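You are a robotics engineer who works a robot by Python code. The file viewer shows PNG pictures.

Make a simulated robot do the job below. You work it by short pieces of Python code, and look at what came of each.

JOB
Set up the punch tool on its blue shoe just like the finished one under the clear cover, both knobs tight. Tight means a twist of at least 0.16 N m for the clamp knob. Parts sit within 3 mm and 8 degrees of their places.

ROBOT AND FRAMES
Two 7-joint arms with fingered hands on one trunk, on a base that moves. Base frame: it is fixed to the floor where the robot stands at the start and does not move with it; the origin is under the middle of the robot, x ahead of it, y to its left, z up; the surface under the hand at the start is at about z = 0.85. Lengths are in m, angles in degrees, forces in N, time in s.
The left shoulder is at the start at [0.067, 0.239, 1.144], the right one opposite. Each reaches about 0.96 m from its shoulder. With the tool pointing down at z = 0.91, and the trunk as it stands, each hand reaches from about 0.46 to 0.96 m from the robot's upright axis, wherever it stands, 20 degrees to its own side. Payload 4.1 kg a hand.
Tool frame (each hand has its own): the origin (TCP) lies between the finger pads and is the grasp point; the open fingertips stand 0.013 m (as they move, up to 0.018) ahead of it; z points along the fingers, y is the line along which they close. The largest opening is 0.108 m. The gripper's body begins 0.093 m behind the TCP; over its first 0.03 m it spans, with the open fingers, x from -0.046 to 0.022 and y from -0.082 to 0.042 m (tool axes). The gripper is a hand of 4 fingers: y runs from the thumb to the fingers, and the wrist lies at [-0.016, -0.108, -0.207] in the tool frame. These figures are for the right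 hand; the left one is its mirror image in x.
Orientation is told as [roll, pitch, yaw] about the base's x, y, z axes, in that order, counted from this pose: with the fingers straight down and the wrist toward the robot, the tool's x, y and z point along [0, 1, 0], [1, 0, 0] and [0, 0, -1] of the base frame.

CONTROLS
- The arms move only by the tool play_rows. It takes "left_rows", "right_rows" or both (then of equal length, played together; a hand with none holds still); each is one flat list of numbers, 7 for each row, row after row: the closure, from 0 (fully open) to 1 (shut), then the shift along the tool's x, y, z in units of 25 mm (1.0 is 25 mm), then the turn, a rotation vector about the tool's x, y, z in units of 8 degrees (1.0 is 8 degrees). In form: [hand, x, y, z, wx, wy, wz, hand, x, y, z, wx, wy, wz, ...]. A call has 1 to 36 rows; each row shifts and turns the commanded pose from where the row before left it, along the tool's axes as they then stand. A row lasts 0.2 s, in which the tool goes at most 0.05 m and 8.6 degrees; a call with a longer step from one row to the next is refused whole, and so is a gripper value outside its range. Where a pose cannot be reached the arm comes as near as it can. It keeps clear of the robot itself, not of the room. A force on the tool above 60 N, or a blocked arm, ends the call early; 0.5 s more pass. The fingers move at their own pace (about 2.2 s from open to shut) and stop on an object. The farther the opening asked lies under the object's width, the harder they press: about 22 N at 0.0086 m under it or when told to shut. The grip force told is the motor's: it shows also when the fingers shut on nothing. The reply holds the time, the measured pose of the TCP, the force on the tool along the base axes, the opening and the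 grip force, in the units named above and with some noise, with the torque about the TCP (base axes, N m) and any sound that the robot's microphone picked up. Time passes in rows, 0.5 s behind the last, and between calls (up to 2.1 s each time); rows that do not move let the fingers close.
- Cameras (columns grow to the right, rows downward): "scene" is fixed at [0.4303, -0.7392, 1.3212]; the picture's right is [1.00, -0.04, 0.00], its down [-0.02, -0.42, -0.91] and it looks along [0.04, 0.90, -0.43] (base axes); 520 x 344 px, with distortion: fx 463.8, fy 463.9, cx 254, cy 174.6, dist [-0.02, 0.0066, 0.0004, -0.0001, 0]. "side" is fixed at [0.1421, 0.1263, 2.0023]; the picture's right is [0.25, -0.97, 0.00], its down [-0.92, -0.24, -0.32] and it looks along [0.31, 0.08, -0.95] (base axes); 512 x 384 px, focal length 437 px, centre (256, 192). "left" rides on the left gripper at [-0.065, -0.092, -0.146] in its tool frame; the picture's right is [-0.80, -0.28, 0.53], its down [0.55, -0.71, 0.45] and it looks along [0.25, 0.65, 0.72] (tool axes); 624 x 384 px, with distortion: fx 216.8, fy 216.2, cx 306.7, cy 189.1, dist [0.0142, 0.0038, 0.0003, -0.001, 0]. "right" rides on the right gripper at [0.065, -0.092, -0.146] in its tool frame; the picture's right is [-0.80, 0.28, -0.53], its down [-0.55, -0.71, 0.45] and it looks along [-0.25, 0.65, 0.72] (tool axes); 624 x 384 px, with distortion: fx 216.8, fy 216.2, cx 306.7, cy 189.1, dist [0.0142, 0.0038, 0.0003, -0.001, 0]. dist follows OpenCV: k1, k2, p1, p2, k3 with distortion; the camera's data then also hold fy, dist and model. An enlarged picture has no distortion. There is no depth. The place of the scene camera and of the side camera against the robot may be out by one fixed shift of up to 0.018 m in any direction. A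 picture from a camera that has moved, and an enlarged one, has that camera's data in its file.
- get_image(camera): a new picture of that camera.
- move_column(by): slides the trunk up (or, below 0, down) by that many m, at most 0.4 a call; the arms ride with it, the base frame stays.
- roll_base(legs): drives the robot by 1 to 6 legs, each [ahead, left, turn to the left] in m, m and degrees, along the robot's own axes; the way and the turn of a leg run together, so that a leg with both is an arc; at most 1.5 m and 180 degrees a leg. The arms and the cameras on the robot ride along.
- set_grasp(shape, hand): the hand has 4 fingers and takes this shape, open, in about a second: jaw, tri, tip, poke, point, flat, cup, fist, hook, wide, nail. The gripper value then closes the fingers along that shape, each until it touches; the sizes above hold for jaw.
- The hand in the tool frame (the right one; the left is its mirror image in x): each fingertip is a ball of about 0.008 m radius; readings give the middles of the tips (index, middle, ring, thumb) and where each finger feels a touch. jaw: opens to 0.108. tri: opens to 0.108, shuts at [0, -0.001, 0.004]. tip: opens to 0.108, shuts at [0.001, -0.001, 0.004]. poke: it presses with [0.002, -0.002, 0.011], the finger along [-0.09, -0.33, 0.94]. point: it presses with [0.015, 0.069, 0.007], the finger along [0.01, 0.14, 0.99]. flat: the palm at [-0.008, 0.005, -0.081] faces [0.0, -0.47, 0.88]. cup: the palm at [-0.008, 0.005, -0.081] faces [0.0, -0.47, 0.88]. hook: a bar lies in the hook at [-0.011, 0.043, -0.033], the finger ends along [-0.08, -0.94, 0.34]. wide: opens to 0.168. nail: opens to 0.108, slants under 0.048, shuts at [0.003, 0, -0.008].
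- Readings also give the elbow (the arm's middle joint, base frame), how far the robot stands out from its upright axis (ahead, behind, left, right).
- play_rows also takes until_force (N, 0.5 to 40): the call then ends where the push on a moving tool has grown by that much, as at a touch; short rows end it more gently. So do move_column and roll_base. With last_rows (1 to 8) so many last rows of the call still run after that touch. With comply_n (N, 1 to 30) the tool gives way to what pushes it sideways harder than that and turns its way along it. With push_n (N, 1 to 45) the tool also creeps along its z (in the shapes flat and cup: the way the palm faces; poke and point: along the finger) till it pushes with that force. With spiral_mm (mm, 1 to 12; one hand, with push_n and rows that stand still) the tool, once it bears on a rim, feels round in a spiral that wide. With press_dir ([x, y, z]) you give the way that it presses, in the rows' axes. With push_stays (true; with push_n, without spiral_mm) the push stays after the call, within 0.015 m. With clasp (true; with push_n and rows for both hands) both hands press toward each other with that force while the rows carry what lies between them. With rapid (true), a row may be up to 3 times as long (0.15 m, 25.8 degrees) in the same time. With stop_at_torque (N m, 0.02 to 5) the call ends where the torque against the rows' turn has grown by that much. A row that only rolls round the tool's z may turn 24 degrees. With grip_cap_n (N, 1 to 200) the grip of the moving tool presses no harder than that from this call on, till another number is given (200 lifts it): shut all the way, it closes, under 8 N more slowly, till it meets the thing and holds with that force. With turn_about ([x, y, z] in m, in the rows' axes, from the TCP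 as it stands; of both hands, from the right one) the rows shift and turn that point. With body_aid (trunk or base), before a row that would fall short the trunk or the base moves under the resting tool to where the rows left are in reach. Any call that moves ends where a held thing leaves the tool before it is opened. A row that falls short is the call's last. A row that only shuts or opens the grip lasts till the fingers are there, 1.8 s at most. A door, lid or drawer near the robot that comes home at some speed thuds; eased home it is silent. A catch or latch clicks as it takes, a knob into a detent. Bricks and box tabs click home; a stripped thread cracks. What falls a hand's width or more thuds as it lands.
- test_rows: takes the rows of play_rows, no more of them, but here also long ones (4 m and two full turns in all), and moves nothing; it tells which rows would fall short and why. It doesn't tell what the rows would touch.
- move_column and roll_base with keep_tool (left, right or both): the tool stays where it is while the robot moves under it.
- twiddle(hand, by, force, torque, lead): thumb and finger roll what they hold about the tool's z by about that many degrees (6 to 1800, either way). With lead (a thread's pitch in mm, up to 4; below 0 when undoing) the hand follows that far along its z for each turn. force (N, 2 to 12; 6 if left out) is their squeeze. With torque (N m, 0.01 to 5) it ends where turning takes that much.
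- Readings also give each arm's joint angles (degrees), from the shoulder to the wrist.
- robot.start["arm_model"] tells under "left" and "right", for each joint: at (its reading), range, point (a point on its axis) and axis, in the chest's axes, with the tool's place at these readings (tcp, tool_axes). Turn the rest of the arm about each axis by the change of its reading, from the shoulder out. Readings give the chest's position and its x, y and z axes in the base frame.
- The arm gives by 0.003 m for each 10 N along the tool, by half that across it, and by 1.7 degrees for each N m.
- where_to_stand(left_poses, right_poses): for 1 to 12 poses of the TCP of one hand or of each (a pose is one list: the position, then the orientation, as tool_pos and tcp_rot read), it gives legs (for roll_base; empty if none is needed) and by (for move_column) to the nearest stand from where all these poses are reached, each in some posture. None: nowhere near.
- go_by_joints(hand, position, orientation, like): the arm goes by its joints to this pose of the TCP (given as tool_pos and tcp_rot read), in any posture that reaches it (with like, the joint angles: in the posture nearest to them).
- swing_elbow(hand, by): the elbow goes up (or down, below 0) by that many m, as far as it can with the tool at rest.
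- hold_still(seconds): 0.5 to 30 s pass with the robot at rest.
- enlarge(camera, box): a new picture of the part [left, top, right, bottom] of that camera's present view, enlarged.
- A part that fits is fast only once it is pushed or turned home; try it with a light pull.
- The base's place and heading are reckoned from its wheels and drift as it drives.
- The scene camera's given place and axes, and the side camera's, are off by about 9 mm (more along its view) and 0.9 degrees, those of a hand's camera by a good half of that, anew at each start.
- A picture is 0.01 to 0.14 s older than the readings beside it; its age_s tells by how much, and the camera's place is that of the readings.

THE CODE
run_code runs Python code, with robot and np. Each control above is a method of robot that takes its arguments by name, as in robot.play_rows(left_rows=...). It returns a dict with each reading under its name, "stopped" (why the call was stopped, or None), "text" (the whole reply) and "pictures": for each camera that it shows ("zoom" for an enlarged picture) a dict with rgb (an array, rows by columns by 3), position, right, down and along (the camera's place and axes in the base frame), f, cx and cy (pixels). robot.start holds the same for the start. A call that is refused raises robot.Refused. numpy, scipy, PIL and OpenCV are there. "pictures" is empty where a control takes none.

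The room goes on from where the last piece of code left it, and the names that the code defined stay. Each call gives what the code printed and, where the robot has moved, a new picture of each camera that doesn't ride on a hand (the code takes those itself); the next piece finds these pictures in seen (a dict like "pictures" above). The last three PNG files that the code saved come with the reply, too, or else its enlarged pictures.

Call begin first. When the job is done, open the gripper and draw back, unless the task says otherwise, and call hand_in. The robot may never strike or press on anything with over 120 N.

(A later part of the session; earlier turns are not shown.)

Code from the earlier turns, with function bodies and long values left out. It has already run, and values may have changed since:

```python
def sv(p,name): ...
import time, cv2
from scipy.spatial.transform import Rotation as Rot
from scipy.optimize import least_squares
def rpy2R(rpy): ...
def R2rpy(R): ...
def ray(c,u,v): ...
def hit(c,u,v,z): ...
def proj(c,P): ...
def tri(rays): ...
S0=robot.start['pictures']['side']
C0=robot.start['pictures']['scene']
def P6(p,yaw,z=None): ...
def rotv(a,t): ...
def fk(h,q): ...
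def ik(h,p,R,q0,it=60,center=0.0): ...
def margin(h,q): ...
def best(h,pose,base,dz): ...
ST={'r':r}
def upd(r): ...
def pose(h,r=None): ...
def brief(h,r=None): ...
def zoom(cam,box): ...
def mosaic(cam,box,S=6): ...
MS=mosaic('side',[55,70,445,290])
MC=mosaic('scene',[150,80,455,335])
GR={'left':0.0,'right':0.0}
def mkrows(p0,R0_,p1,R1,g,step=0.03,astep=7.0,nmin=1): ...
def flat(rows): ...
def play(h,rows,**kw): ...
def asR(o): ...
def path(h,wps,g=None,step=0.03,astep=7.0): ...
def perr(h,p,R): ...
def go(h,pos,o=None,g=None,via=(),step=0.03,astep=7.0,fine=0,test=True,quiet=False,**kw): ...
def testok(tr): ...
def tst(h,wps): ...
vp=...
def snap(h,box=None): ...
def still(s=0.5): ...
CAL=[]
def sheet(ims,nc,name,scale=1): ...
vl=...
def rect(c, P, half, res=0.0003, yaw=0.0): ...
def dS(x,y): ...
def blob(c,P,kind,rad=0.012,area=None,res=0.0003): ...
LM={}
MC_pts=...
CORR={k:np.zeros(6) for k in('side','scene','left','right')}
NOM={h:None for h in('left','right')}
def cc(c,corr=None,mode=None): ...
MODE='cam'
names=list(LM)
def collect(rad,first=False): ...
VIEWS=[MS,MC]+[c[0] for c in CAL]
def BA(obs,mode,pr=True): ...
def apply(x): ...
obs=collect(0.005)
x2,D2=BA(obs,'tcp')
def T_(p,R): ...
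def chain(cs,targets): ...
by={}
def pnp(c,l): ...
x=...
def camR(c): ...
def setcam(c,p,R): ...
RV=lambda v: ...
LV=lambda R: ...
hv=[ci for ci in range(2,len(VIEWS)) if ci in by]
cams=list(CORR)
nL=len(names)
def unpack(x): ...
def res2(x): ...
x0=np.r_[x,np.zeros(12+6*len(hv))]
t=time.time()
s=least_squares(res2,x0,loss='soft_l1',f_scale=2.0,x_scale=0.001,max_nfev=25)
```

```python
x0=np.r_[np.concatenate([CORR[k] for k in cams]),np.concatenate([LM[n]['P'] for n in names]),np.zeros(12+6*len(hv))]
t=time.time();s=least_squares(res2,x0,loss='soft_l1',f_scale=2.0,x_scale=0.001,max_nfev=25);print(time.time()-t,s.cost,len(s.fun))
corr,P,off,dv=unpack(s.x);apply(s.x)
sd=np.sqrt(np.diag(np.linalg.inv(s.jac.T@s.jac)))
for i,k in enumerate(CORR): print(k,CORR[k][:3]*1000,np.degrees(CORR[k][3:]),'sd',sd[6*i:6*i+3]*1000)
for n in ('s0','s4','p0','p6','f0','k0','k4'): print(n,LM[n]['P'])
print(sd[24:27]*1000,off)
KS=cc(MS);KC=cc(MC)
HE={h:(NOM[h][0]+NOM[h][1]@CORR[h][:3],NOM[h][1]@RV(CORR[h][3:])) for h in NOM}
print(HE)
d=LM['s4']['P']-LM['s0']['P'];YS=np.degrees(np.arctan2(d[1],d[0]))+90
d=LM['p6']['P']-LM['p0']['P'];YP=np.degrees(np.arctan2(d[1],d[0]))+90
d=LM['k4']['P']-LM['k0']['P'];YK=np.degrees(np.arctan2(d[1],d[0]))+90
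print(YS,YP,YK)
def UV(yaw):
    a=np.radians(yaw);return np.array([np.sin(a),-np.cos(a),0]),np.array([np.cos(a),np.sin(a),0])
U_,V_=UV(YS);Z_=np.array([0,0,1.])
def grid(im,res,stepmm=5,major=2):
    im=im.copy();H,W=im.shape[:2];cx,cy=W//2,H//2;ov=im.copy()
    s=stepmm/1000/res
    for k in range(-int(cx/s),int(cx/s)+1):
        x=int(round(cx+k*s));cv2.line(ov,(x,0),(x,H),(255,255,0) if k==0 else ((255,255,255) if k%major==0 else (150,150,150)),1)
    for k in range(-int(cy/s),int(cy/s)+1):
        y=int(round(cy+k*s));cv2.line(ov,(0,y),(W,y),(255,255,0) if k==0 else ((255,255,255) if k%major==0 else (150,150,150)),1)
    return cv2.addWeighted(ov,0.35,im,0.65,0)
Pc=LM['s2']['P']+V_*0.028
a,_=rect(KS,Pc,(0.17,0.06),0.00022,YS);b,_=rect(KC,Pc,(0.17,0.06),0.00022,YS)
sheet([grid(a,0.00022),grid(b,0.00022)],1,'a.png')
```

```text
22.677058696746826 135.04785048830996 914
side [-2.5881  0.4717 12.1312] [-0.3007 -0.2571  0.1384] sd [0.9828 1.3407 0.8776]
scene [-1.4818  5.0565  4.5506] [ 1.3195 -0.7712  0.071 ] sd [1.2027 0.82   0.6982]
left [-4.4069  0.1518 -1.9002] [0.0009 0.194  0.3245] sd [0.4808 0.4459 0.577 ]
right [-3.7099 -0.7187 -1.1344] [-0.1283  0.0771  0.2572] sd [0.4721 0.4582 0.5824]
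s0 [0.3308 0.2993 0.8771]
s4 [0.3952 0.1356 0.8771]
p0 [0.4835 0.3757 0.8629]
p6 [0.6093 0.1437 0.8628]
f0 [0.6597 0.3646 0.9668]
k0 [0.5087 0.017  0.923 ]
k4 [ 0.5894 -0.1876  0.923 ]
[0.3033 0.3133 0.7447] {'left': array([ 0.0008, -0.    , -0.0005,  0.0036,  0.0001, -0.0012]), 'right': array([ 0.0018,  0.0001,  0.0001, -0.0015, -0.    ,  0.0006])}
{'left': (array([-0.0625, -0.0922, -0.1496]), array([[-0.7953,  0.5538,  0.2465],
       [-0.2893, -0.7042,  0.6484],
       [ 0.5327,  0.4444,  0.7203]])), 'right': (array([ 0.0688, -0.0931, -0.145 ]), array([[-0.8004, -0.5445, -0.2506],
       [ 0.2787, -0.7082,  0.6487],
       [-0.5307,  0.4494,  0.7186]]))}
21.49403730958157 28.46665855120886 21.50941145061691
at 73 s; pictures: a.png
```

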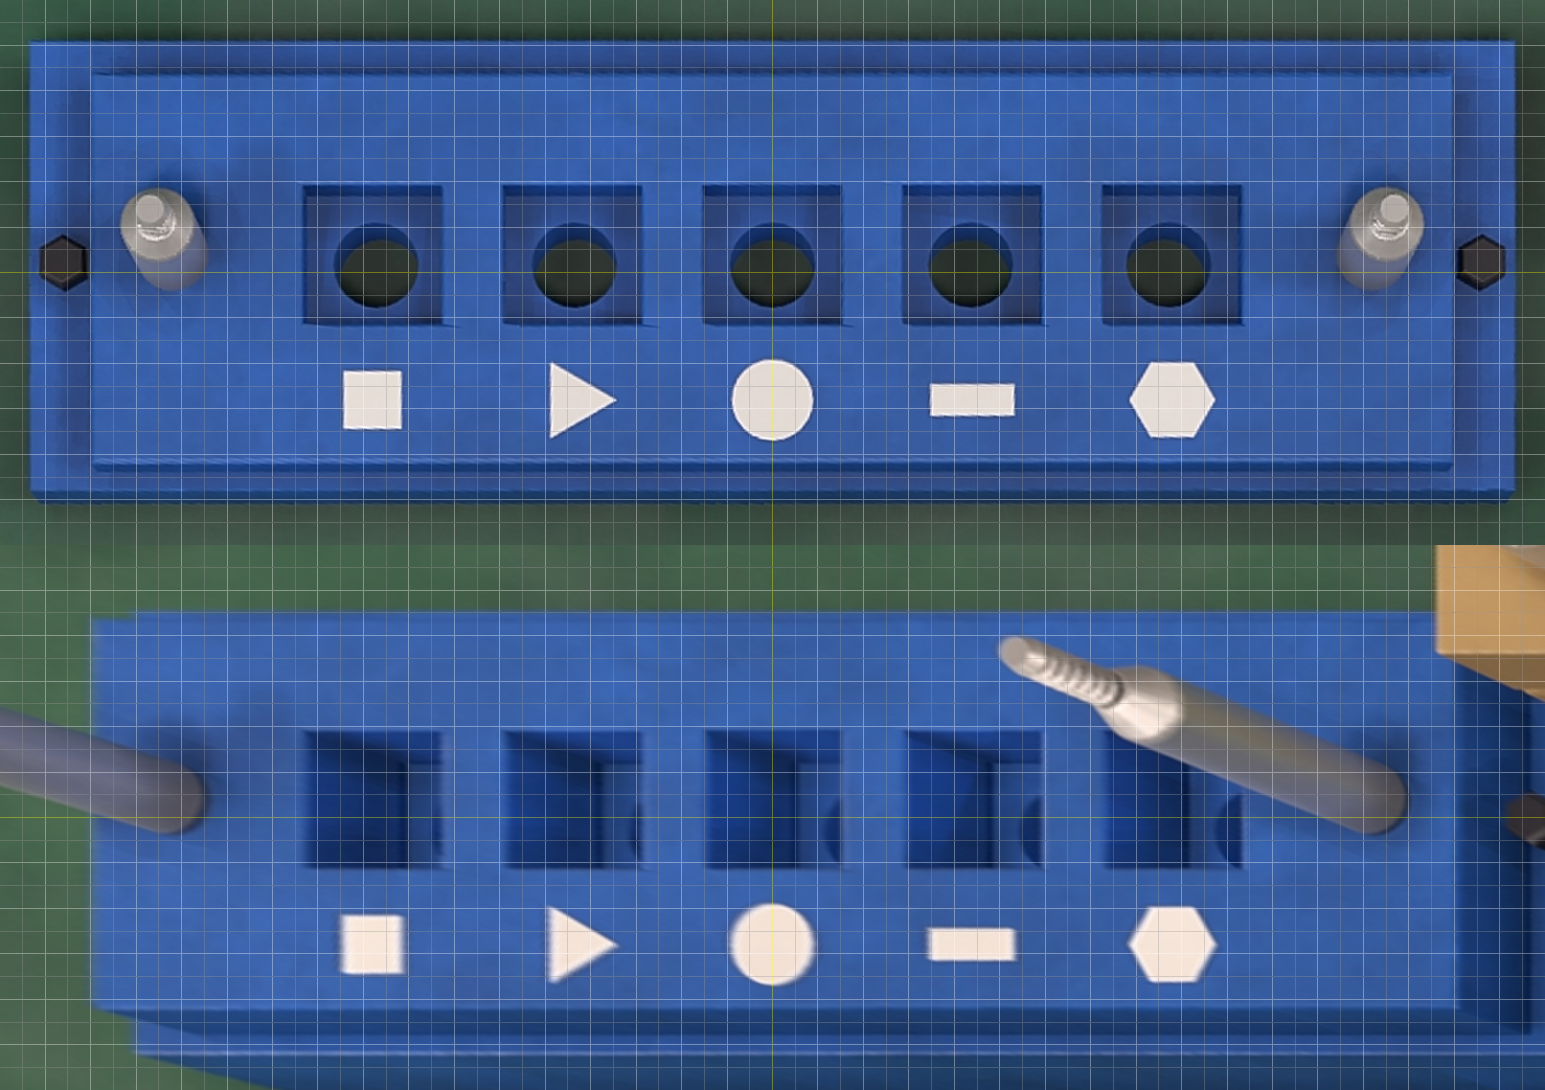

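```python
SH=LM['s2']['P']+V_*0.032
def stn(u,z): 
    p=SH+U_*u;return np.array([p[0],p[1],z])
def vrect(c,P,half,res=0.0001,nrm=None):
    hx,hy=(half,half) if np.isscalar(half) else half
    n=(np.array(P)-c['position']) if nrm is None else np.array(nrm,float);n[2]=0;n/=np.linalg.norm(n);rt=np.array([n[1],-n[0],0])
    nx,ny=int(hx/res),int(hy/res);gx,gy=np.meshgrid(np.arange(-nx,nx+1)*res,np.arange(-ny,ny+1)*res)
    W=np.array(P)+gx[...,None]*rt-gy[...,None]*Z_
    uv=proj(c,W.reshape(-1,3)).reshape(gx.shape+(2,)).astype(np.float32)
    return cv2.remap(c['rgb'],uv[...,0],uv[...,1],cv2.INTER_CUBIC,borderValue=(255,0,255))
def T2(a,b): return tri([ray(KS,a[0]*1.5,a[1]*1.5),ray(KC,b[0]*1.5,b[1]*1.5)])
G={'d_hex':((1454,650),(586,907)),'d_circ':((1099,668),(381,596)),'d_tri':((432,331),(536,236)),'d_slot':((426,537),(335,261)),'goldR':((1438,346),(1134,826)),'goldL':((333,819),(54,268)),'redR':((1341,400),(937,732)),'red1':((401,212),(573,136)),'red3':((205,483),(335,186)),'red4':((53,731),(100,176)),'knobA':((186,728),(119,215)),'knobB':((302,242),(579,190)),'postR':((966,607),(392,425)),'postL':((551,656),(228,260)),'fknobR':((995,58),(1022,183)),'fpunchR':((929,48),(969,126))}
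for k,(a,b) in G.items(): print(k,*T2(a,b))
ims=[grid(vrect(KC,stn(0.132,0.90),(0.025,0.04),0.00012),0.00012)]
for k in ('goldR','redR','knobB'):
    p=T2(*G[k])[0];p[2]=0.87;ims.append(grid(vrect(KC,p,(0.025,0.04),0.00012),0.00012))
sheet(ims,4,'a.png')
FS=LM['f2']['P']+V_*0.032
sheet([grid(vrect(KC,FS+U_*0.132+Z_*0.02,(0.04,0.05),0.00013),0.00013),grid(vrect(KC,FS+U_*0.088+Z_*0.04,(0.04,0.05),0.00013),0.00013)],2,'b.png')
sheet([grid(vrect(KC,LM[k]['P']-Z_*0.03,(0.035,0.05),0.00014),0.00014) for k in('k0','k3','k4')],3,'c.png')
```

```text
d_hex [ 0.5038 -0.2091  0.8734] [np.float64(5.459559251411497e-05), np.float64(5.4595592514188004e-05)]
d_circ [0.434  0.0124 0.8729] [np.float64(0.00014540770732827078), np.float64(0.00014540770732833115)]
d_tri [0.5519 0.5094 0.8728] [np.float64(0.00023157693866448665), np.float64(0.00023157693866448148)]
d_slot [0.4089 0.4658 0.8724] [np.float64(6.150401545984621e-05), np.float64(6.15040154597962e-05)]
goldR [ 0.7171 -0.1693  0.8715] [np.float64(0.0005358697208885221), np.float64(0.0005358697208883914)]
goldL [0.2163 0.4636 0.8717] [np.float64(0.00018870347855245168), np.float64(0.00018870347855242352)]
redR [ 0.6587 -0.1099  0.875 ] [np.float64(0.0003364020515080953), np.float64(0.0003364020515081437)]
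red1 [0.5897 0.5305 0.9446] [np.float64(0.012100023702469757), np.float64(0.012100023702469697)]
red3 [0.4073 0.6214 0.876 ] [np.float64(0.0005880678853000512), np.float64(0.0005880678852999857)]
red4 [0.2241 0.6559 0.8762] [np.float64(0.0005342352353443201), np.float64(0.0005342352353442161)]
knobA [0.2478 0.5755 0.8712] [np.float64(0.0003618159932399508), np.float64(0.0003618159932398864)]
knobB [0.5954 0.6219 0.8697] [np.float64(0.00015586450907498648), np.float64(0.00015586450907509647)]
postR [0.4409 0.1064 0.9162] [np.float64(0.0005051026313992916), np.float64(0.0005051026313992792)]
postL [0.3442 0.3516 0.9163] [np.float64(0.0002057141777311907), np.float64(0.00020571417773117886)]
fknobR [0.7703 0.1717 1.0169] [np.float64(0.00013852206279281918), np.float64(0.0001385220627926631)]
fpunchR [0.7537 0.2127 1.0362] [np.float64(0.00090453177337763), np.float64(0.0009045317733774254)]
at 73 s; pictures: a.png, b.png, c.png
```

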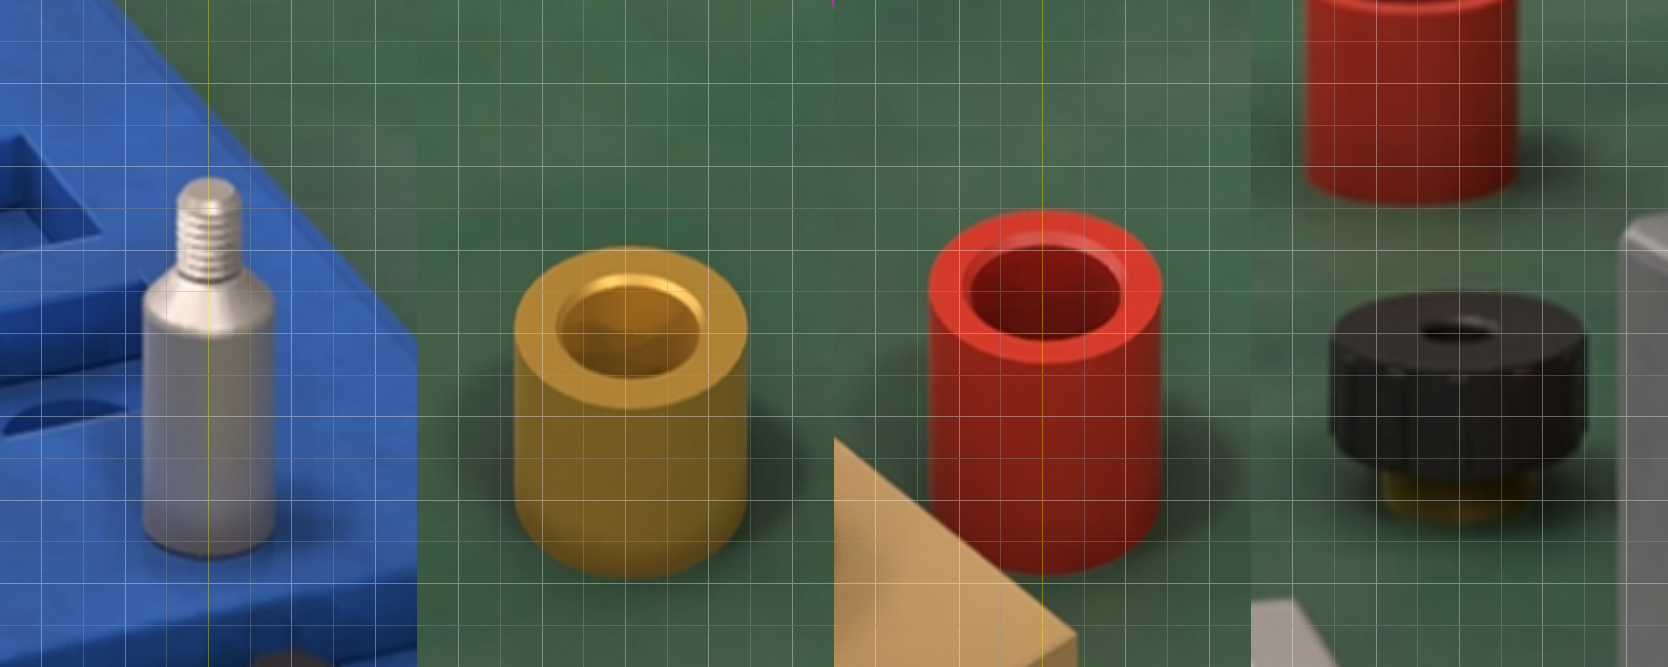

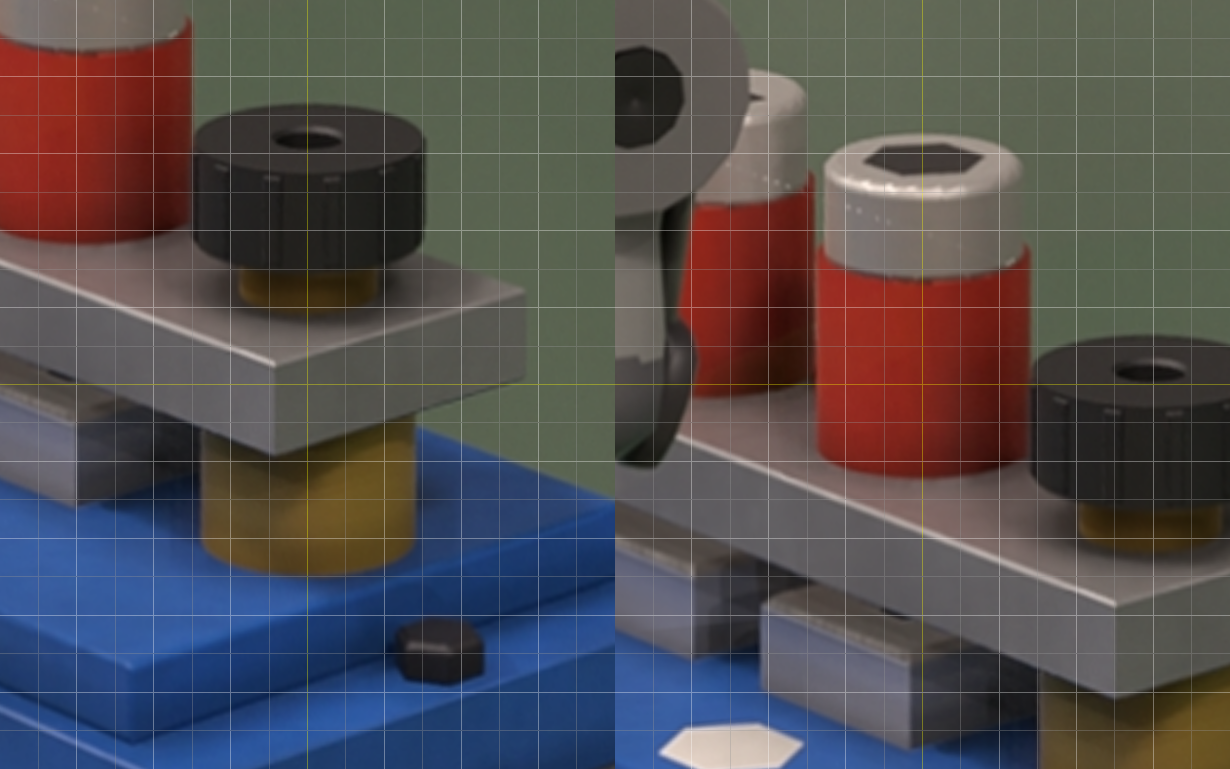

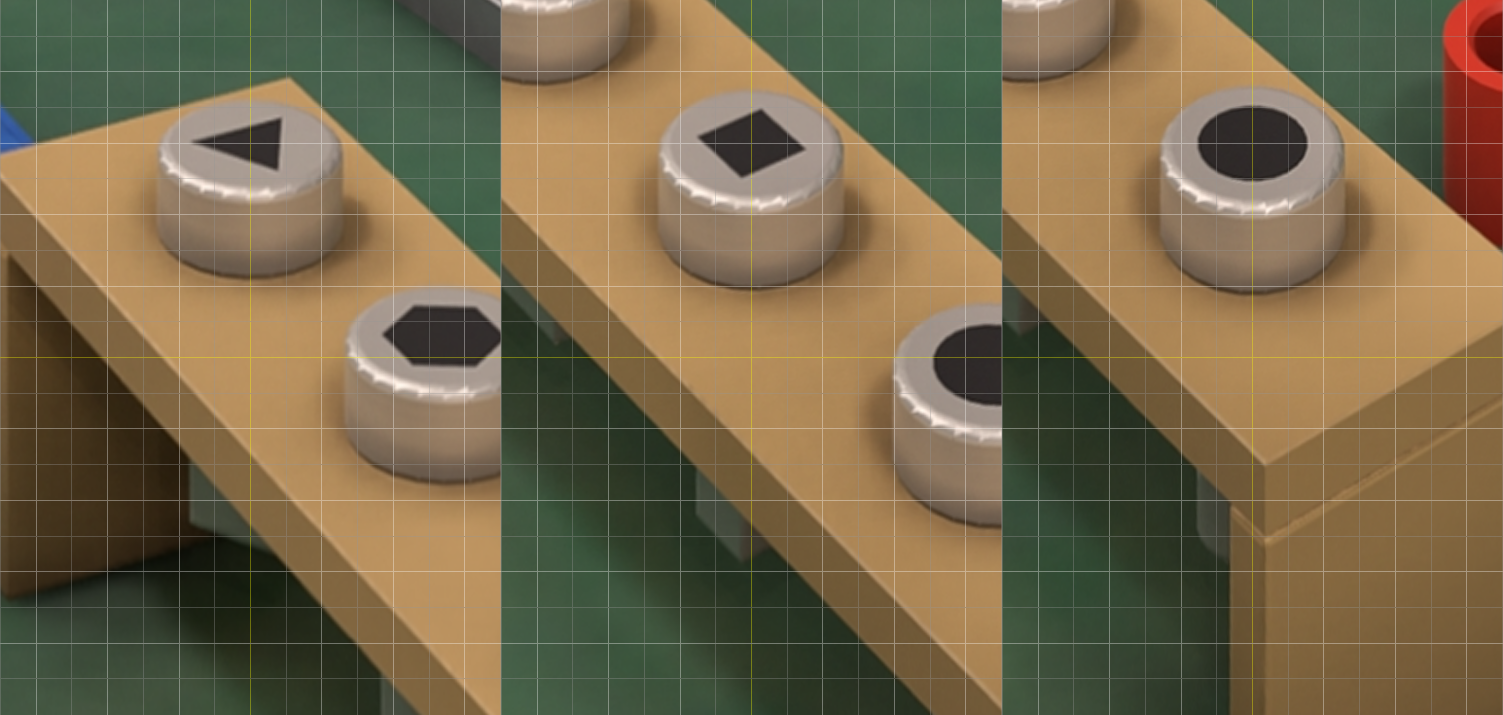

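```python
ZT=0.8507;ZS=0.8767
PART={}
for k,(a,z) in {'d_sq':((186,379),0.8727),'d_tri':((432,331),0.8727),'d_circ':((1099,668),0.8727),'d_slot':((426,537),0.8727),'d_hex':((1454,650),0.8727),
 'goldR':((1438,346),0.8707),'goldL':((333,819),0.8707),'redR':((1341,400),0.8757),'red1':((401,212),0.8757),'red2':((141,189),0.8757),'red3':((205,483),0.8757),'red4':((53,731),0.8757),'knobA':((186,728),0.8697),'knobB':((302,242),0.8697)}.items():
    PART[k]=hit(KS,a[0]*1.5,a[1]*1.5,z)
sheet([grid(rect(KS,PART[k],0.025,0.00015,YS)[0],0.00015) for k in PART],5,'a.png')
ims=[grid(rect(KS,LM['k%d'%i]['P'],0.02,0.00013,YS)[0],0.00013) for i in range(5)]
ims+=[grid(rect(KS,np.r_[(FS+U_*(i-2)*0.044)[:2],1.036],0.02,0.00013,YS)[0],0.00013) for i in range(5)]
ims+=[grid(rect(KS,LM['p%d'%i]['P'],0.02,0.00013,YP)[0],0.00013) for i in range(1,6)]
sheet(ims,5,'b.png')
```

```text
at 73 s; pictures: a.png, b.png
```

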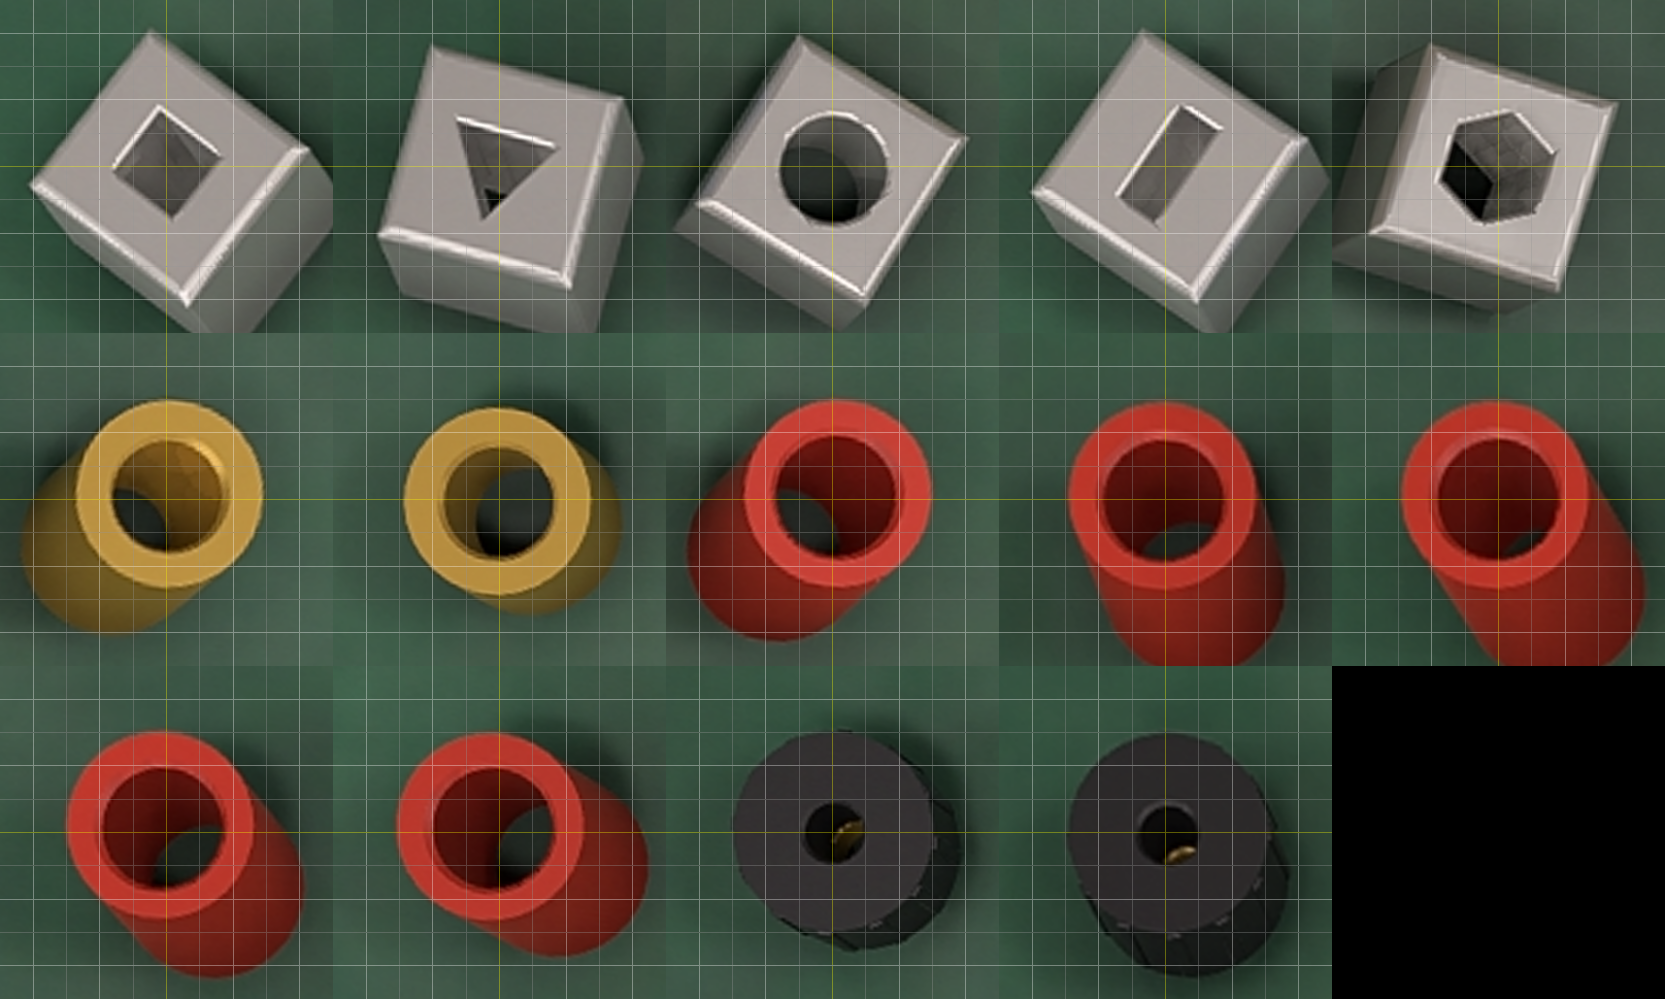

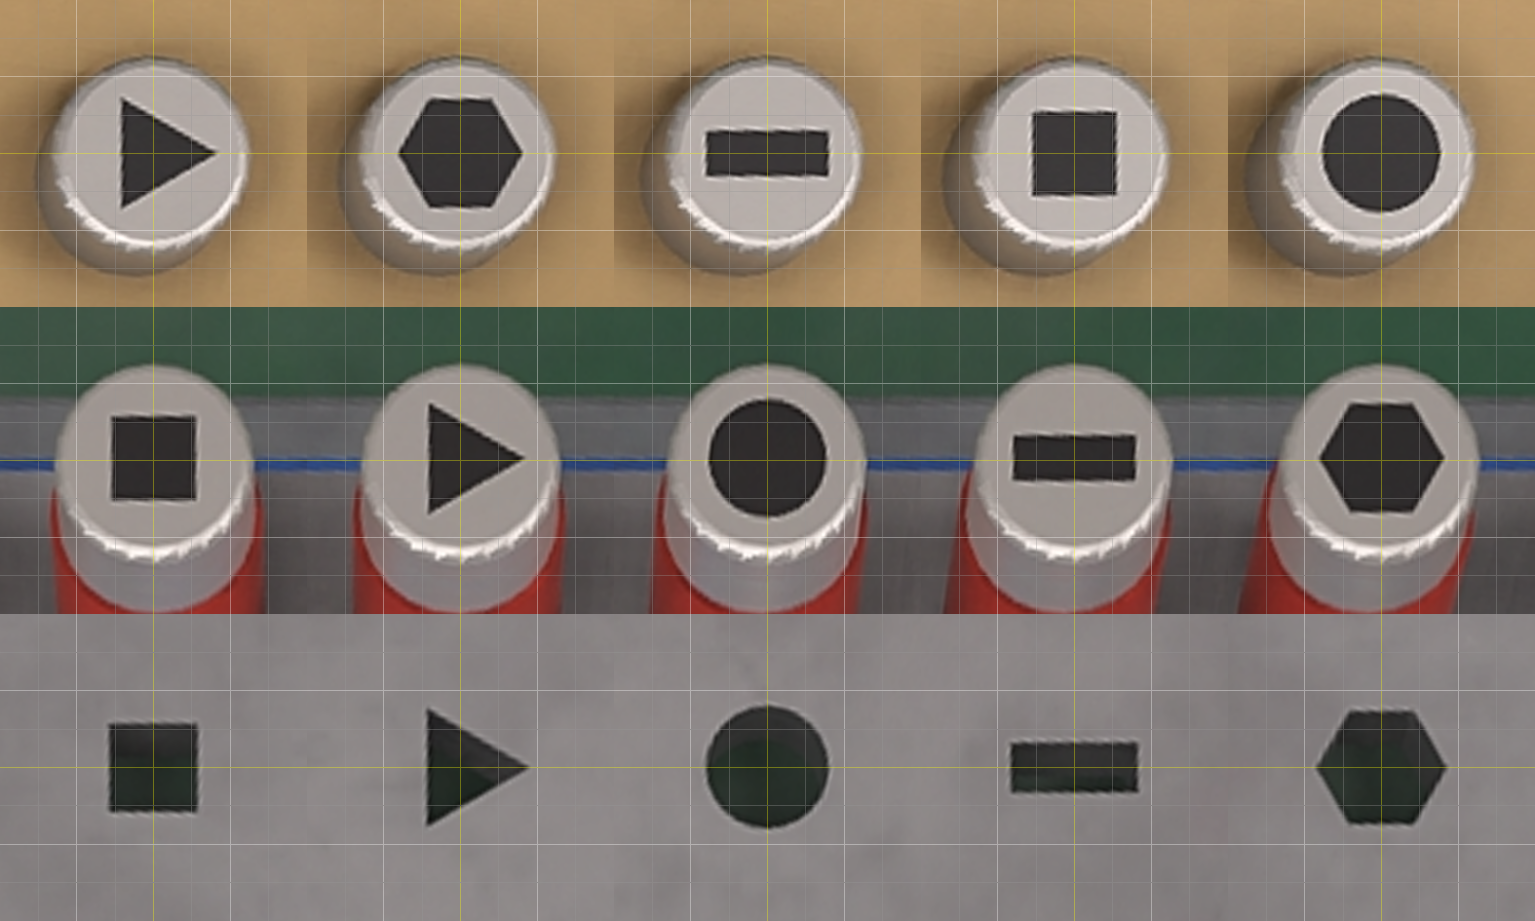

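```python
offs={'d_sq':(3.3,1),'d_tri':(2.3,1.3),'d_circ':(0,5),'d_slot':(5,0),'d_hex':(-2.5,2),'goldR':(3.5,-5.5),'goldL':(-2,2),'redR':(6,-6),'red1':(-3,-4),'red2':(-3,-4),'red3':(-6,-7),'red4':(-9,-6),'knobA':(1.5,0),'knobB':(3,1)}
for k,(a,b) in offs.items(): PART[k]=PART[k]+0.00015*(a*U_-b*V_)
ANG={'d_sq':-37.0,'d_tri':-105.3,'d_circ':-31.5,'d_slot':56.4,'d_hex':73.0}
for k in PART: print(k,PART[k])
SHP={}
for shp in('tip','nail','tri'):
    upd(robot.set_grasp(shape=shp,hand='right'));GR['right']=0
    print(shp);SHP[shp]=[]
    for g in (0.0,0.3,0.5,0.6,0.7,0.8,0.9):
        r=play('right',[[g,0,0,0,0,0,0]]*2);print(g,r['right_gripper_width'],r['right_fingertips']);SHP[shp].append((g,r['right_gripper_width'],r['right_fingertips']))
        if g==0.7:
            SHP[shp+'im']=[snap('right')['rgb'],zoom('scene',[225,40,425,172])['rgb']]
sheet(SHP['tipim']+SHP['nailim']+SHP['triim'],2,'a.png')
```

```text
d_sq [0.4754 0.6621 0.8727]
d_tri [0.5521 0.5091 0.8727]
d_circ [0.4335 0.0121 0.8727]
d_slot [0.409  0.465  0.8727]
d_hex [ 0.5037 -0.2091  0.8727]
goldR [ 0.7179 -0.1696  0.8707]
goldL [0.2158 0.464  0.8707]
redR [ 0.6592 -0.1102  0.8757]
red1 [0.6334 0.5597 0.8757]
red2 [0.6043 0.7459 0.8757]
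red3 [0.4074 0.6226 0.8757]
red4 [0.2239 0.6576 0.8757]
knobA [0.2476 0.5758 0.8697]
knobB [0.5956 0.6214 0.8697]
tip
0.0 0.1037 [[0.0002, 0.0568, 0.0044], [-0.0098, -0.0045, -0.0511], [-0.0271, -0.0078, -0.0591], [-0.0068, -0.0609, 0.0018]]
0.3 0.0766 [[-0.0001, 0.0457, 0.0036], [-0.0083, -0.0044, -0.0509], [-0.027, -0.0088, -0.0599], [-0.0056, -0.0449, 0.0029]]
0.5 0.0545 [[0.0003, 0.0337, 0.0036], [-0.0083, -0.0044, -0.0509], [-0.0276, -0.0078, -0.059], [-0.0032, -0.0355, 0.0033]]
0.6 0.045 [[0.0006, 0.0281, 0.0038], [-0.0083, -0.0044, -0.0509], [-0.027, -0.0077, -0.06], [-0.0018, -0.0302, 0.0026]]
0.7 0.0309 [[-0.0004, 0.0223, 0.0035], [-0.0083, -0.0044, -0.0509], [-0.0268, -0.0068, -0.0602], [-0.002, -0.0242, 0.0034]]
0.8 0.024 [[0.0001, 0.0178, 0.0036], [-0.0083, -0.0044, -0.0509], [-0.027, -0.0069, -0.0594], [-0.0011, -0.0192, 0.0027]]
0.9 0.009 [[0.0022, 0.0122, 0.0037], [-0.0083, -0.0044, -0.0509], [-0.0269, -0.0083, -0.0601], [-0.0011, -0.0133, 0.0027]]
nail
0.0 0.104 [[-0.0003, 0.061, 0.0031], [-0.0083, -0.0044, -0.0509], [-0.0269, -0.0083, -0.0601], [-0.0065, -0.0604, 0.0017]]
0.3 0.0786 [[-0.0001, 0.0449, 0.0052], [-0.0083, -0.0044, -0.0509], [-0.0272, -0.0071, -0.0599], [-0.0045, -0.0458, 0.0029]]
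0.5 0.0536 [[-0.0004, 0.0335, -0.0043], [-0.0083, -0.0044, -0.0509], [-0.0272, -0.0071, -0.0599], [-0.0019, -0.0345, -0.006]]
0.6 0.0419 [[0.0018, 0.0282, -0.0075], [-0.0083, -0.0044, -0.0509], [-0.0268, -0.0077, -0.0594], [-0.0012, -0.0291, -0.009]]
0.7 0.0318 [[0.0008, 0.0235, -0.007], [-0.0083, -0.0044, -0.0509], [-0.0268, -0.0077, -0.0594], [-0.0005, -0.0244, -0.0084]]
0.8 0.0209 [[0.0017, 0.0183, -0.0075], [-0.0101, -0.0034, -0.0506], [-0.0268, -0.0077, -0.0594], [0.0002, -0.0187, -0.0093]]
0.9 0.0117 [[0.0027, 0.0143, -0.0065], [-0.0101, -0.0034, -0.0506], [-0.0268, -0.0077, -0.0594], [0.0016, -0.0138, -0.0087]]
tri
0.0 0.1049 [[0.0099, 0.0626, 0.0037], [-0.0099, 0.0628, 0.0038], [-0.0268, -0.0077, -0.0594], [-0.0074, -0.061, 0.0011]]
0.3 0.077 [[0.0088, 0.0455, 0.0042], [-0.011, 0.0443, 0.0042], [-0.0268, -0.008, -0.0588], [-0.0056, -0.0448, 0.0029]]
0.5 0.0538 [[0.0092, 0.0353, 0.0039], [-0.0088, 0.034, 0.0042], [-0.0268, -0.0078, -0.0595], [-0.0037, -0.035, 0.0031]]
0.6 0.0429 [[0.009, 0.0294, 0.0034], [-0.0083, 0.029, 0.0043], [-0.0268, -0.0078, -0.0595], [-0.0023, -0.0296, 0.0033]]
0.7 0.0299 [[0.0089, 0.0223, 0.0042], [-0.0092, 0.0224, 0.0049], [-0.0268, -0.0078, -0.0595], [-0.0014, -0.0231, 0.0029]]
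0.8 0.0218 [[0.0087, 0.0181, 0.0043], [-0.0094, 0.0189, 0.0036], [-0.0268, -0.0078, -0.0595], [-0.0012, -0.0193, 0.0023]]
0.9 0.0096 [[0.0088, 0.0125, 0.0055], [-0.0087, 0.013, 0.0037], [-0.0268, -0.0068, -0.0591], [-0.0004, -0.0142, 0.0034]]
at 100 s; pictures: scene, side, a.png
```

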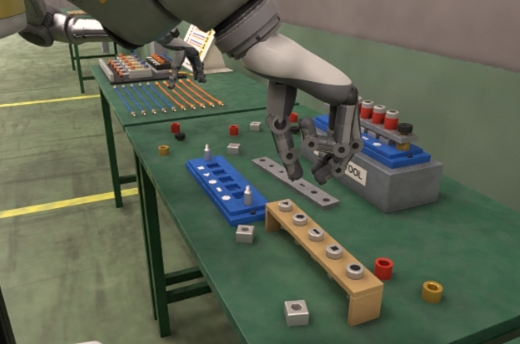

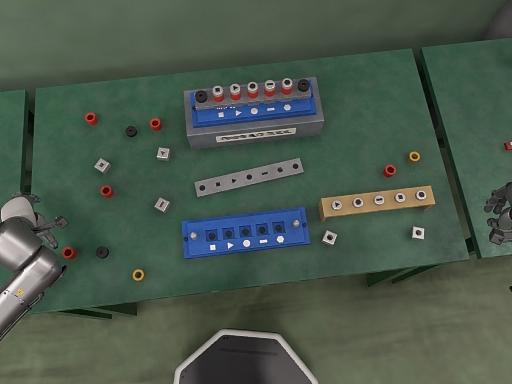

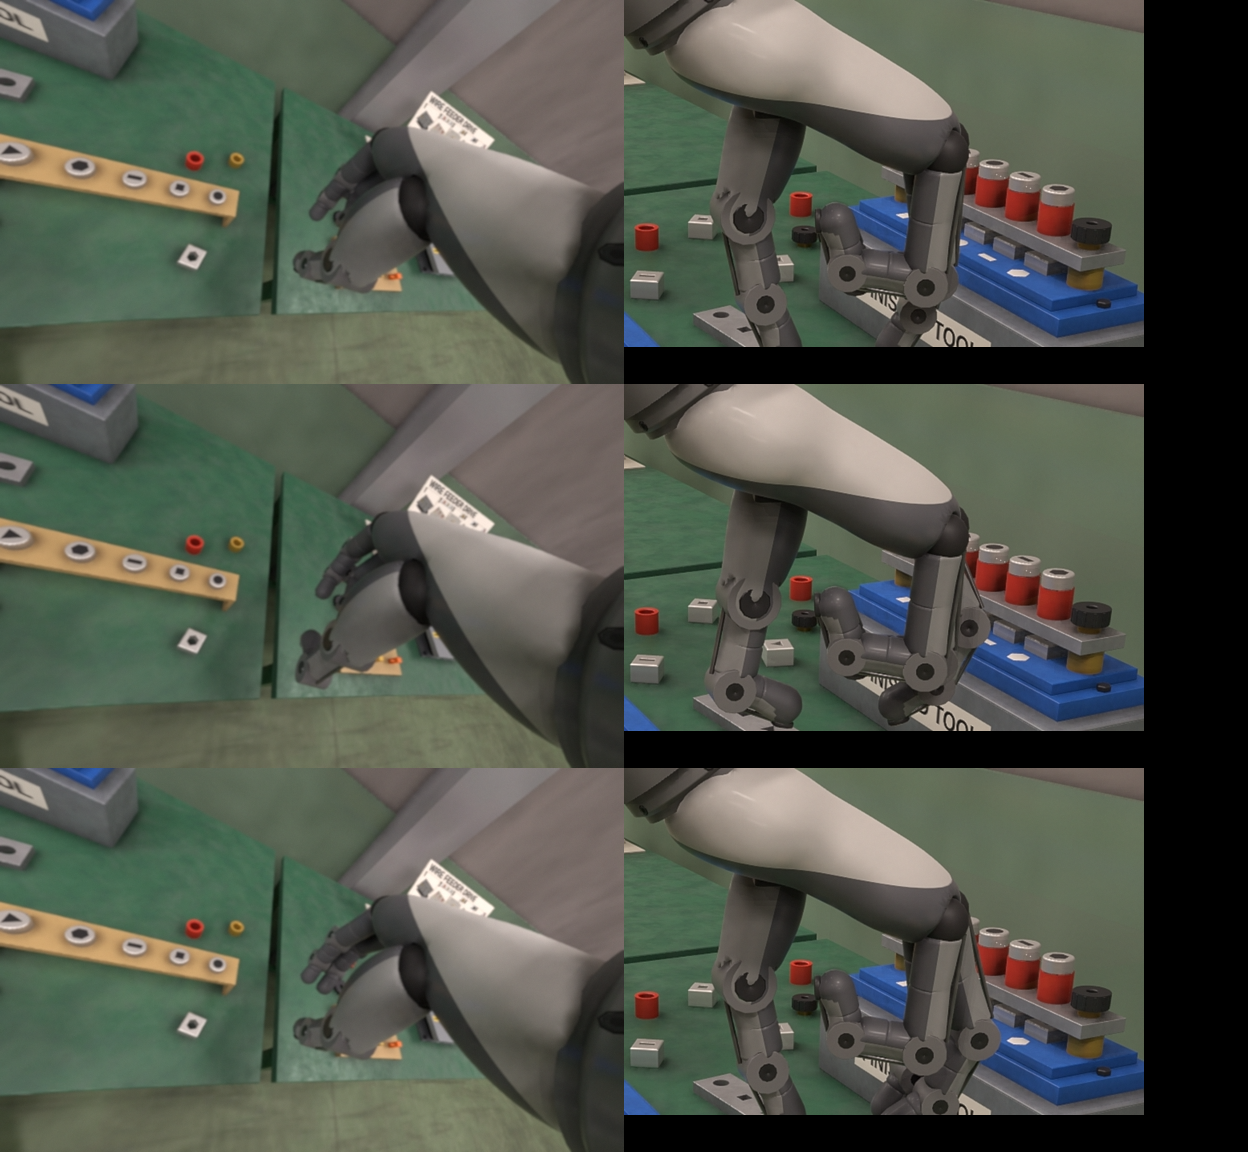

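```python
CMD={h:pose(h) for h in('left','right')};SIG={'left':0.0015,'right':0.0015}
def advance(p,R,rows):
    p=p.copy()
    for r_ in rows:
        p=p+R@(np.array(r_[1:4])*0.025);R=R@RV(np.radians(np.array(r_[4:7])*8))
    return p,R
def play(h,rows,**kw):
    for i in range(0,len(rows),36):
        ch=rows[i:i+36]
        r=upd(robot.play_rows(**{h+'_rows':flat(ch)},**kw));GR[h]=ch[-1][0]
        if r['stopped'] or any(k in kw for k in('push_n','comply_n')):
            CMD[h]=pose(h);SIG[h]=0.003
            if r['stopped']: break
        else:
            CMD[h]=advance(*CMD[h],ch)
            e=np.linalg.norm(CMD[h][0]-pose(h)[0])
            if e>0.005: print('!! off command by',e)
    return r
def path(h,wps,g=None,step=0.03,astep=7.0):
    p,R=CMD[h];g=GR[h] if g is None else g;rows=[]
    for pp,o in wps:
        R1=R if o is None else asR(o);pp=np.array(pp,float)
        rows+=mkrows(p,R,pp,R1,g,step,astep);p,R=pp,R1
    return rows,p,R
def go(h,pos,o=None,g=None,via=(),step=0.03,astep=7.0,test=True,quiet=False,settle=1,**kw):
    rows,p,R=path(h,list(via)+[(pos,o)],g,step,astep)
    if test:
        r2=rows if len(rows)<=36 else path(h,list(via)+[(pos,o)],g,step*3,astep*3)[0]
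        tr=robot.test_rows(**{h+'_rows':flat(r2[:36])})
        if not testok(tr): print('TEST:',tr['text']); raise RuntimeError('unreachable')
    r=play(h,rows+[[rows[-1][0]]+[0]*6]*settle,**kw)
    if not quiet or r['stopped']: brief(h)
    return r
def grip(h,g,n=1,**kw):
    r=play(h,[[g]+[0]*6]*n,**kw);return r
def gof(w): return float(np.clip(1-w/0.108,0,1))
def fix(cam,P,half):
    # calibrated zoom of a fixed camera round P
    base={'side':S0,'scene':C0}[cam];b=dict(base);b['cam']=cam;k=cc(b);uv=proj(k,P)[0]
    H,W=base['rgb'].shape[:2];d=(np.array(P)-k['position'])@k['along']
    hh=max(half*k['f']/d,H/12);hw=hh*W/H
    u=np.clip(uv[0],hw,W-hw);v=np.clip(uv[1],hh,H-hh)
    z=dict(zoom(cam,[u-hw,v-hh,u+hw,v+hh]));z['cam']=cam;return cc(z)
def prect(c,P,ax,ay,half,res):
    hx,hy=half;nx,ny=int(hx/res),int(hy/res);gx,gy=np.meshgrid(np.arange(-nx,nx+1)*res,np.arange(-ny,ny+1)*res)
    W=np.array(P)+gx[...,None]*ax+gy[...,None]*ay
    uv=proj(c,W.reshape(-1,3)).reshape(gx.shape+(2,)).astype(np.float32)
    return cv2.remap(c['rgb'],uv[...,0],uv[...,1],cv2.INTER_CUBIC,borderValue=(255,0,255))
ims=[]
go('right',[0.46,-0.12,1.06],[-19,0,-2],g=gof(0.045))
p,R=CMD['right'];c=fix('scene',p-R[:,2]*0.04,0.075);print(R.T@(p-R[:,2]*0.03-c['position']))
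ims.append(grid(prect(c,p-R[:,2]*0.04,R[:,1],R[:,2],(0.08,0.06),0.0002),0.0002))
go('right',[0.46,-0.12,1.06],Rot.from_euler('x',-19,degrees=True).as_matrix()@rpy2R([0,0,88]))
p,R=CMD['right'];c=fix('scene',p-R[:,2]*0.04,0.075);print(R.T@(p-R[:,2]*0.03-c['position']))
ims.append(grid(prect(c,p-R[:,2]*0.04,-R[:,0],R[:,2],(0.08,0.06),0.0002),0.0002))
sheet(ims,2,'a.png');print(ST['r']['right_fingertips'])
```

```text
right t 102.6 pos [ 0.4586 -0.1213  1.06  ] rot [-19.1, 0.1, -1.7] F [0.2, 1.1, -0.5] T [-0.02, 0.01, -0.03] w 0.042 g 0.0 q [34.2, 66.2, -63.2, 135.8, 18.7, -98.0, 79.5]  
    ["right joints allow a turn about the tool's z of: [20.0, -270.0]"]
[0.6671 0.0095 0.0097]
right t 105.6 pos [ 0.4598 -0.1207  1.0611] rot [-0.6, 18.6, 88.3] F [0.5, 0.2, -0.1] T [0.02, -0.01, 0.01] w 0.042 g 0.2 q [52.4, 78.9, -68.9, 122.6, 85.7, -56.9, -25.4]  
    ["right joints allow a turn about the tool's z of: [110.0, -180.0]"]
[-0.0078  0.6671  0.0099]
[[0.0096, 0.0301, 0.0037], [-0.0089, 0.0301, 0.0038], [-0.0271, -0.0073, -0.0601], [-0.0025, -0.0297, 0.0033]]
at 106 s; pictures: scene, side, a.png
```

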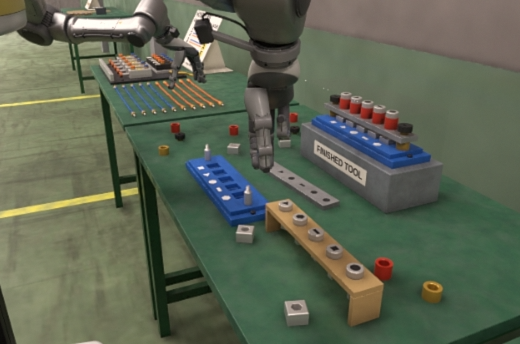

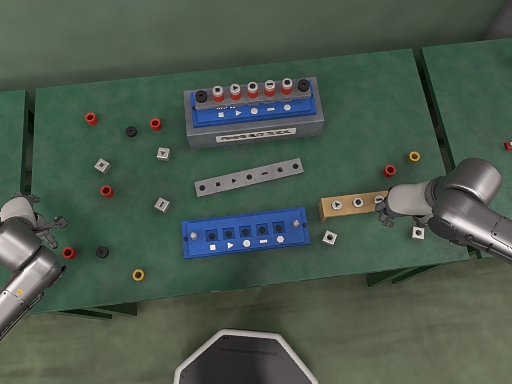

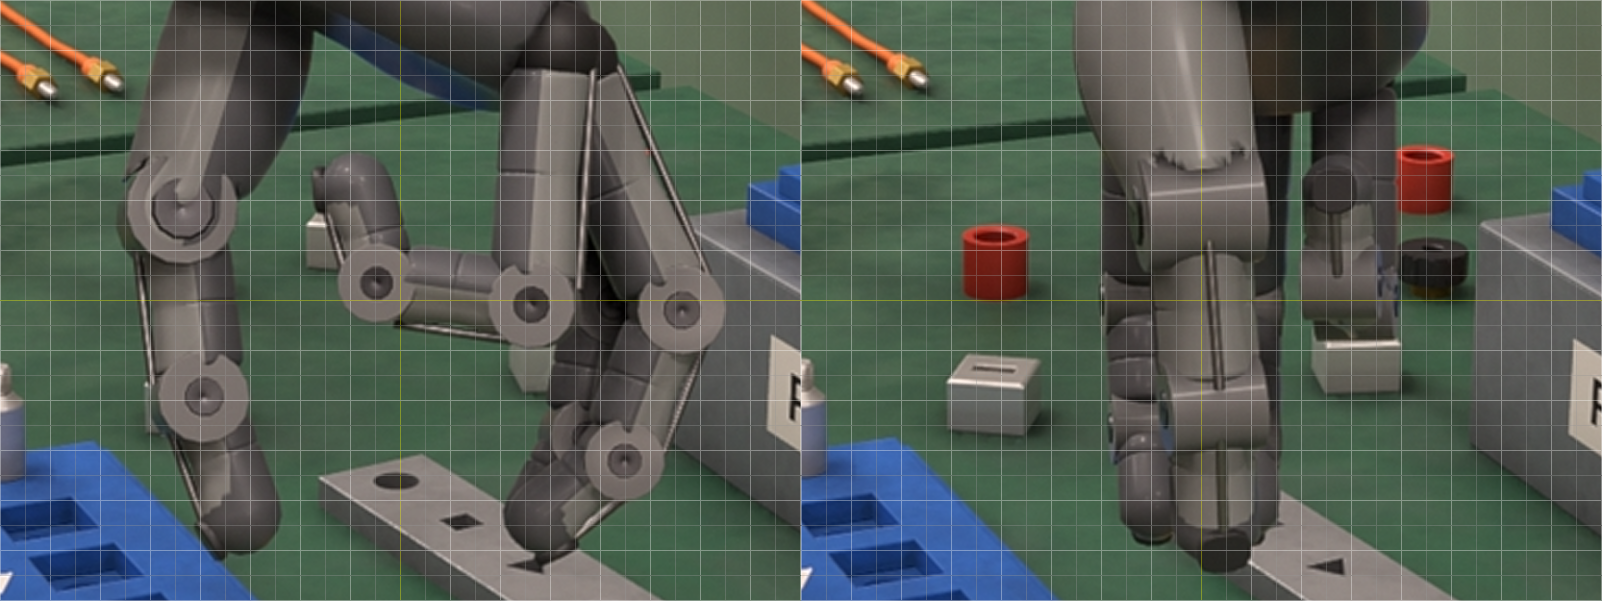

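```python
def uv_(P): d=np.array(P)-SH;return np.array([d@U_,d@V_,P[2]])
for nm,q,z in(('ped bl',(546,317),ZT),('ped br',(1060,261),ZT),('ped top fl',(527,262),0.9407),('ped top bl',(514,84),0.9407),('ped top br',(1044,27),0.9407),('rack fl',(1079,587),0.9107),('rack bl',(1065,514),0.9107),('rack br',(1503,463),0.9107),('rack fr',(1521,534),0.9107),('plate',(558,449),0.8627),('plate',(570,507),0.8627),('plate',(979,352),0.8627),('plate',(995,407),0.8627)):
    P=hit(KS,q[0]*1.5,q[1]*1.5,z);print(nm,P,uv_(P))
for z in (1.05,1.06,1.07): print('cover edge',uv_(hit(KS,690*1.5,151*1.5,z)),uv_(hit(KC,690*1.5,30*1.5,z)))
print(uv_(FS),{k:uv_(v)[:2] for k,v in PART.items()})
```

```text
ped bl [0.5908 0.4417 0.8507] [-0.1252  0.2621  0.8507]
ped br [0.7253 0.097  0.8507] [0.2449 0.2609 0.8507]
ped top fl [0.5905 0.4411 0.9407] [-0.1248  0.2616  0.9407]
ped top bl [0.717  0.4904 0.9407] [-0.1242  0.3974  0.9407]
ped top br [0.8521 0.1475 0.9407] [0.2443 0.3974 0.9407]
rack fl [0.4729 0.0393 0.9107] [0.206  0.0049 0.9107]
rack bl [0.5186 0.0581 0.9107] [0.2053 0.0543 0.9107]
rack br [ 0.6246 -0.2115  0.9107] [0.495  0.0542 0.9107]
rack fr [ 0.579  -0.229   0.9107] [0.4946 0.0054 0.9107]
plate [0.4938 0.4011 0.8627] [-0.1229  0.157   0.8627]
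plate [0.4559 0.3808 0.8627] [-0.1179  0.1142  0.8627]
plate [0.6364 0.1375 0.8627] [0.1746 0.1931 0.8627]
plate [0.599  0.1177 0.8627] [0.1793 0.151  0.8627]
cover edge [-0.0081  0.2686  1.05  ] [-0.0532  0.2767  1.05  ]
cover edge [-0.008   0.2629  1.06  ] [-0.0167  0.2541  1.06  ]
cover edge [-0.0079  0.2572  1.07  ] [0.0198 0.2316 1.07  ]
[0.0599 0.3299 0.9668] {'d_sq': array([-0.3725,  0.2355]), 'd_tri': array([-0.202 ,  0.2508]), 'd_circ': array([ 0.2169, -0.0417]), 'd_slot': array([-0.2134,  0.1015]), 'd_hex': array([ 0.4485, -0.0574]), 'goldR': array([0.4902, 0.1564]), 'goldL': array([-0.2833, -0.0786]), 'redR': array([0.4134, 0.1235]), 'red1': array([-0.2193,  0.345 ]), 'red2': array([-0.4032,  0.3861]), 'red3': array([-0.3607,  0.1577]), 'red4': array([-0.4605, -0.0002]), 'knobA': array([-0.3757, -0.0081]), 'knobB': array([-0.2907,  0.3324])}
at 106 s; pictures: none, as the robot has not moved
```

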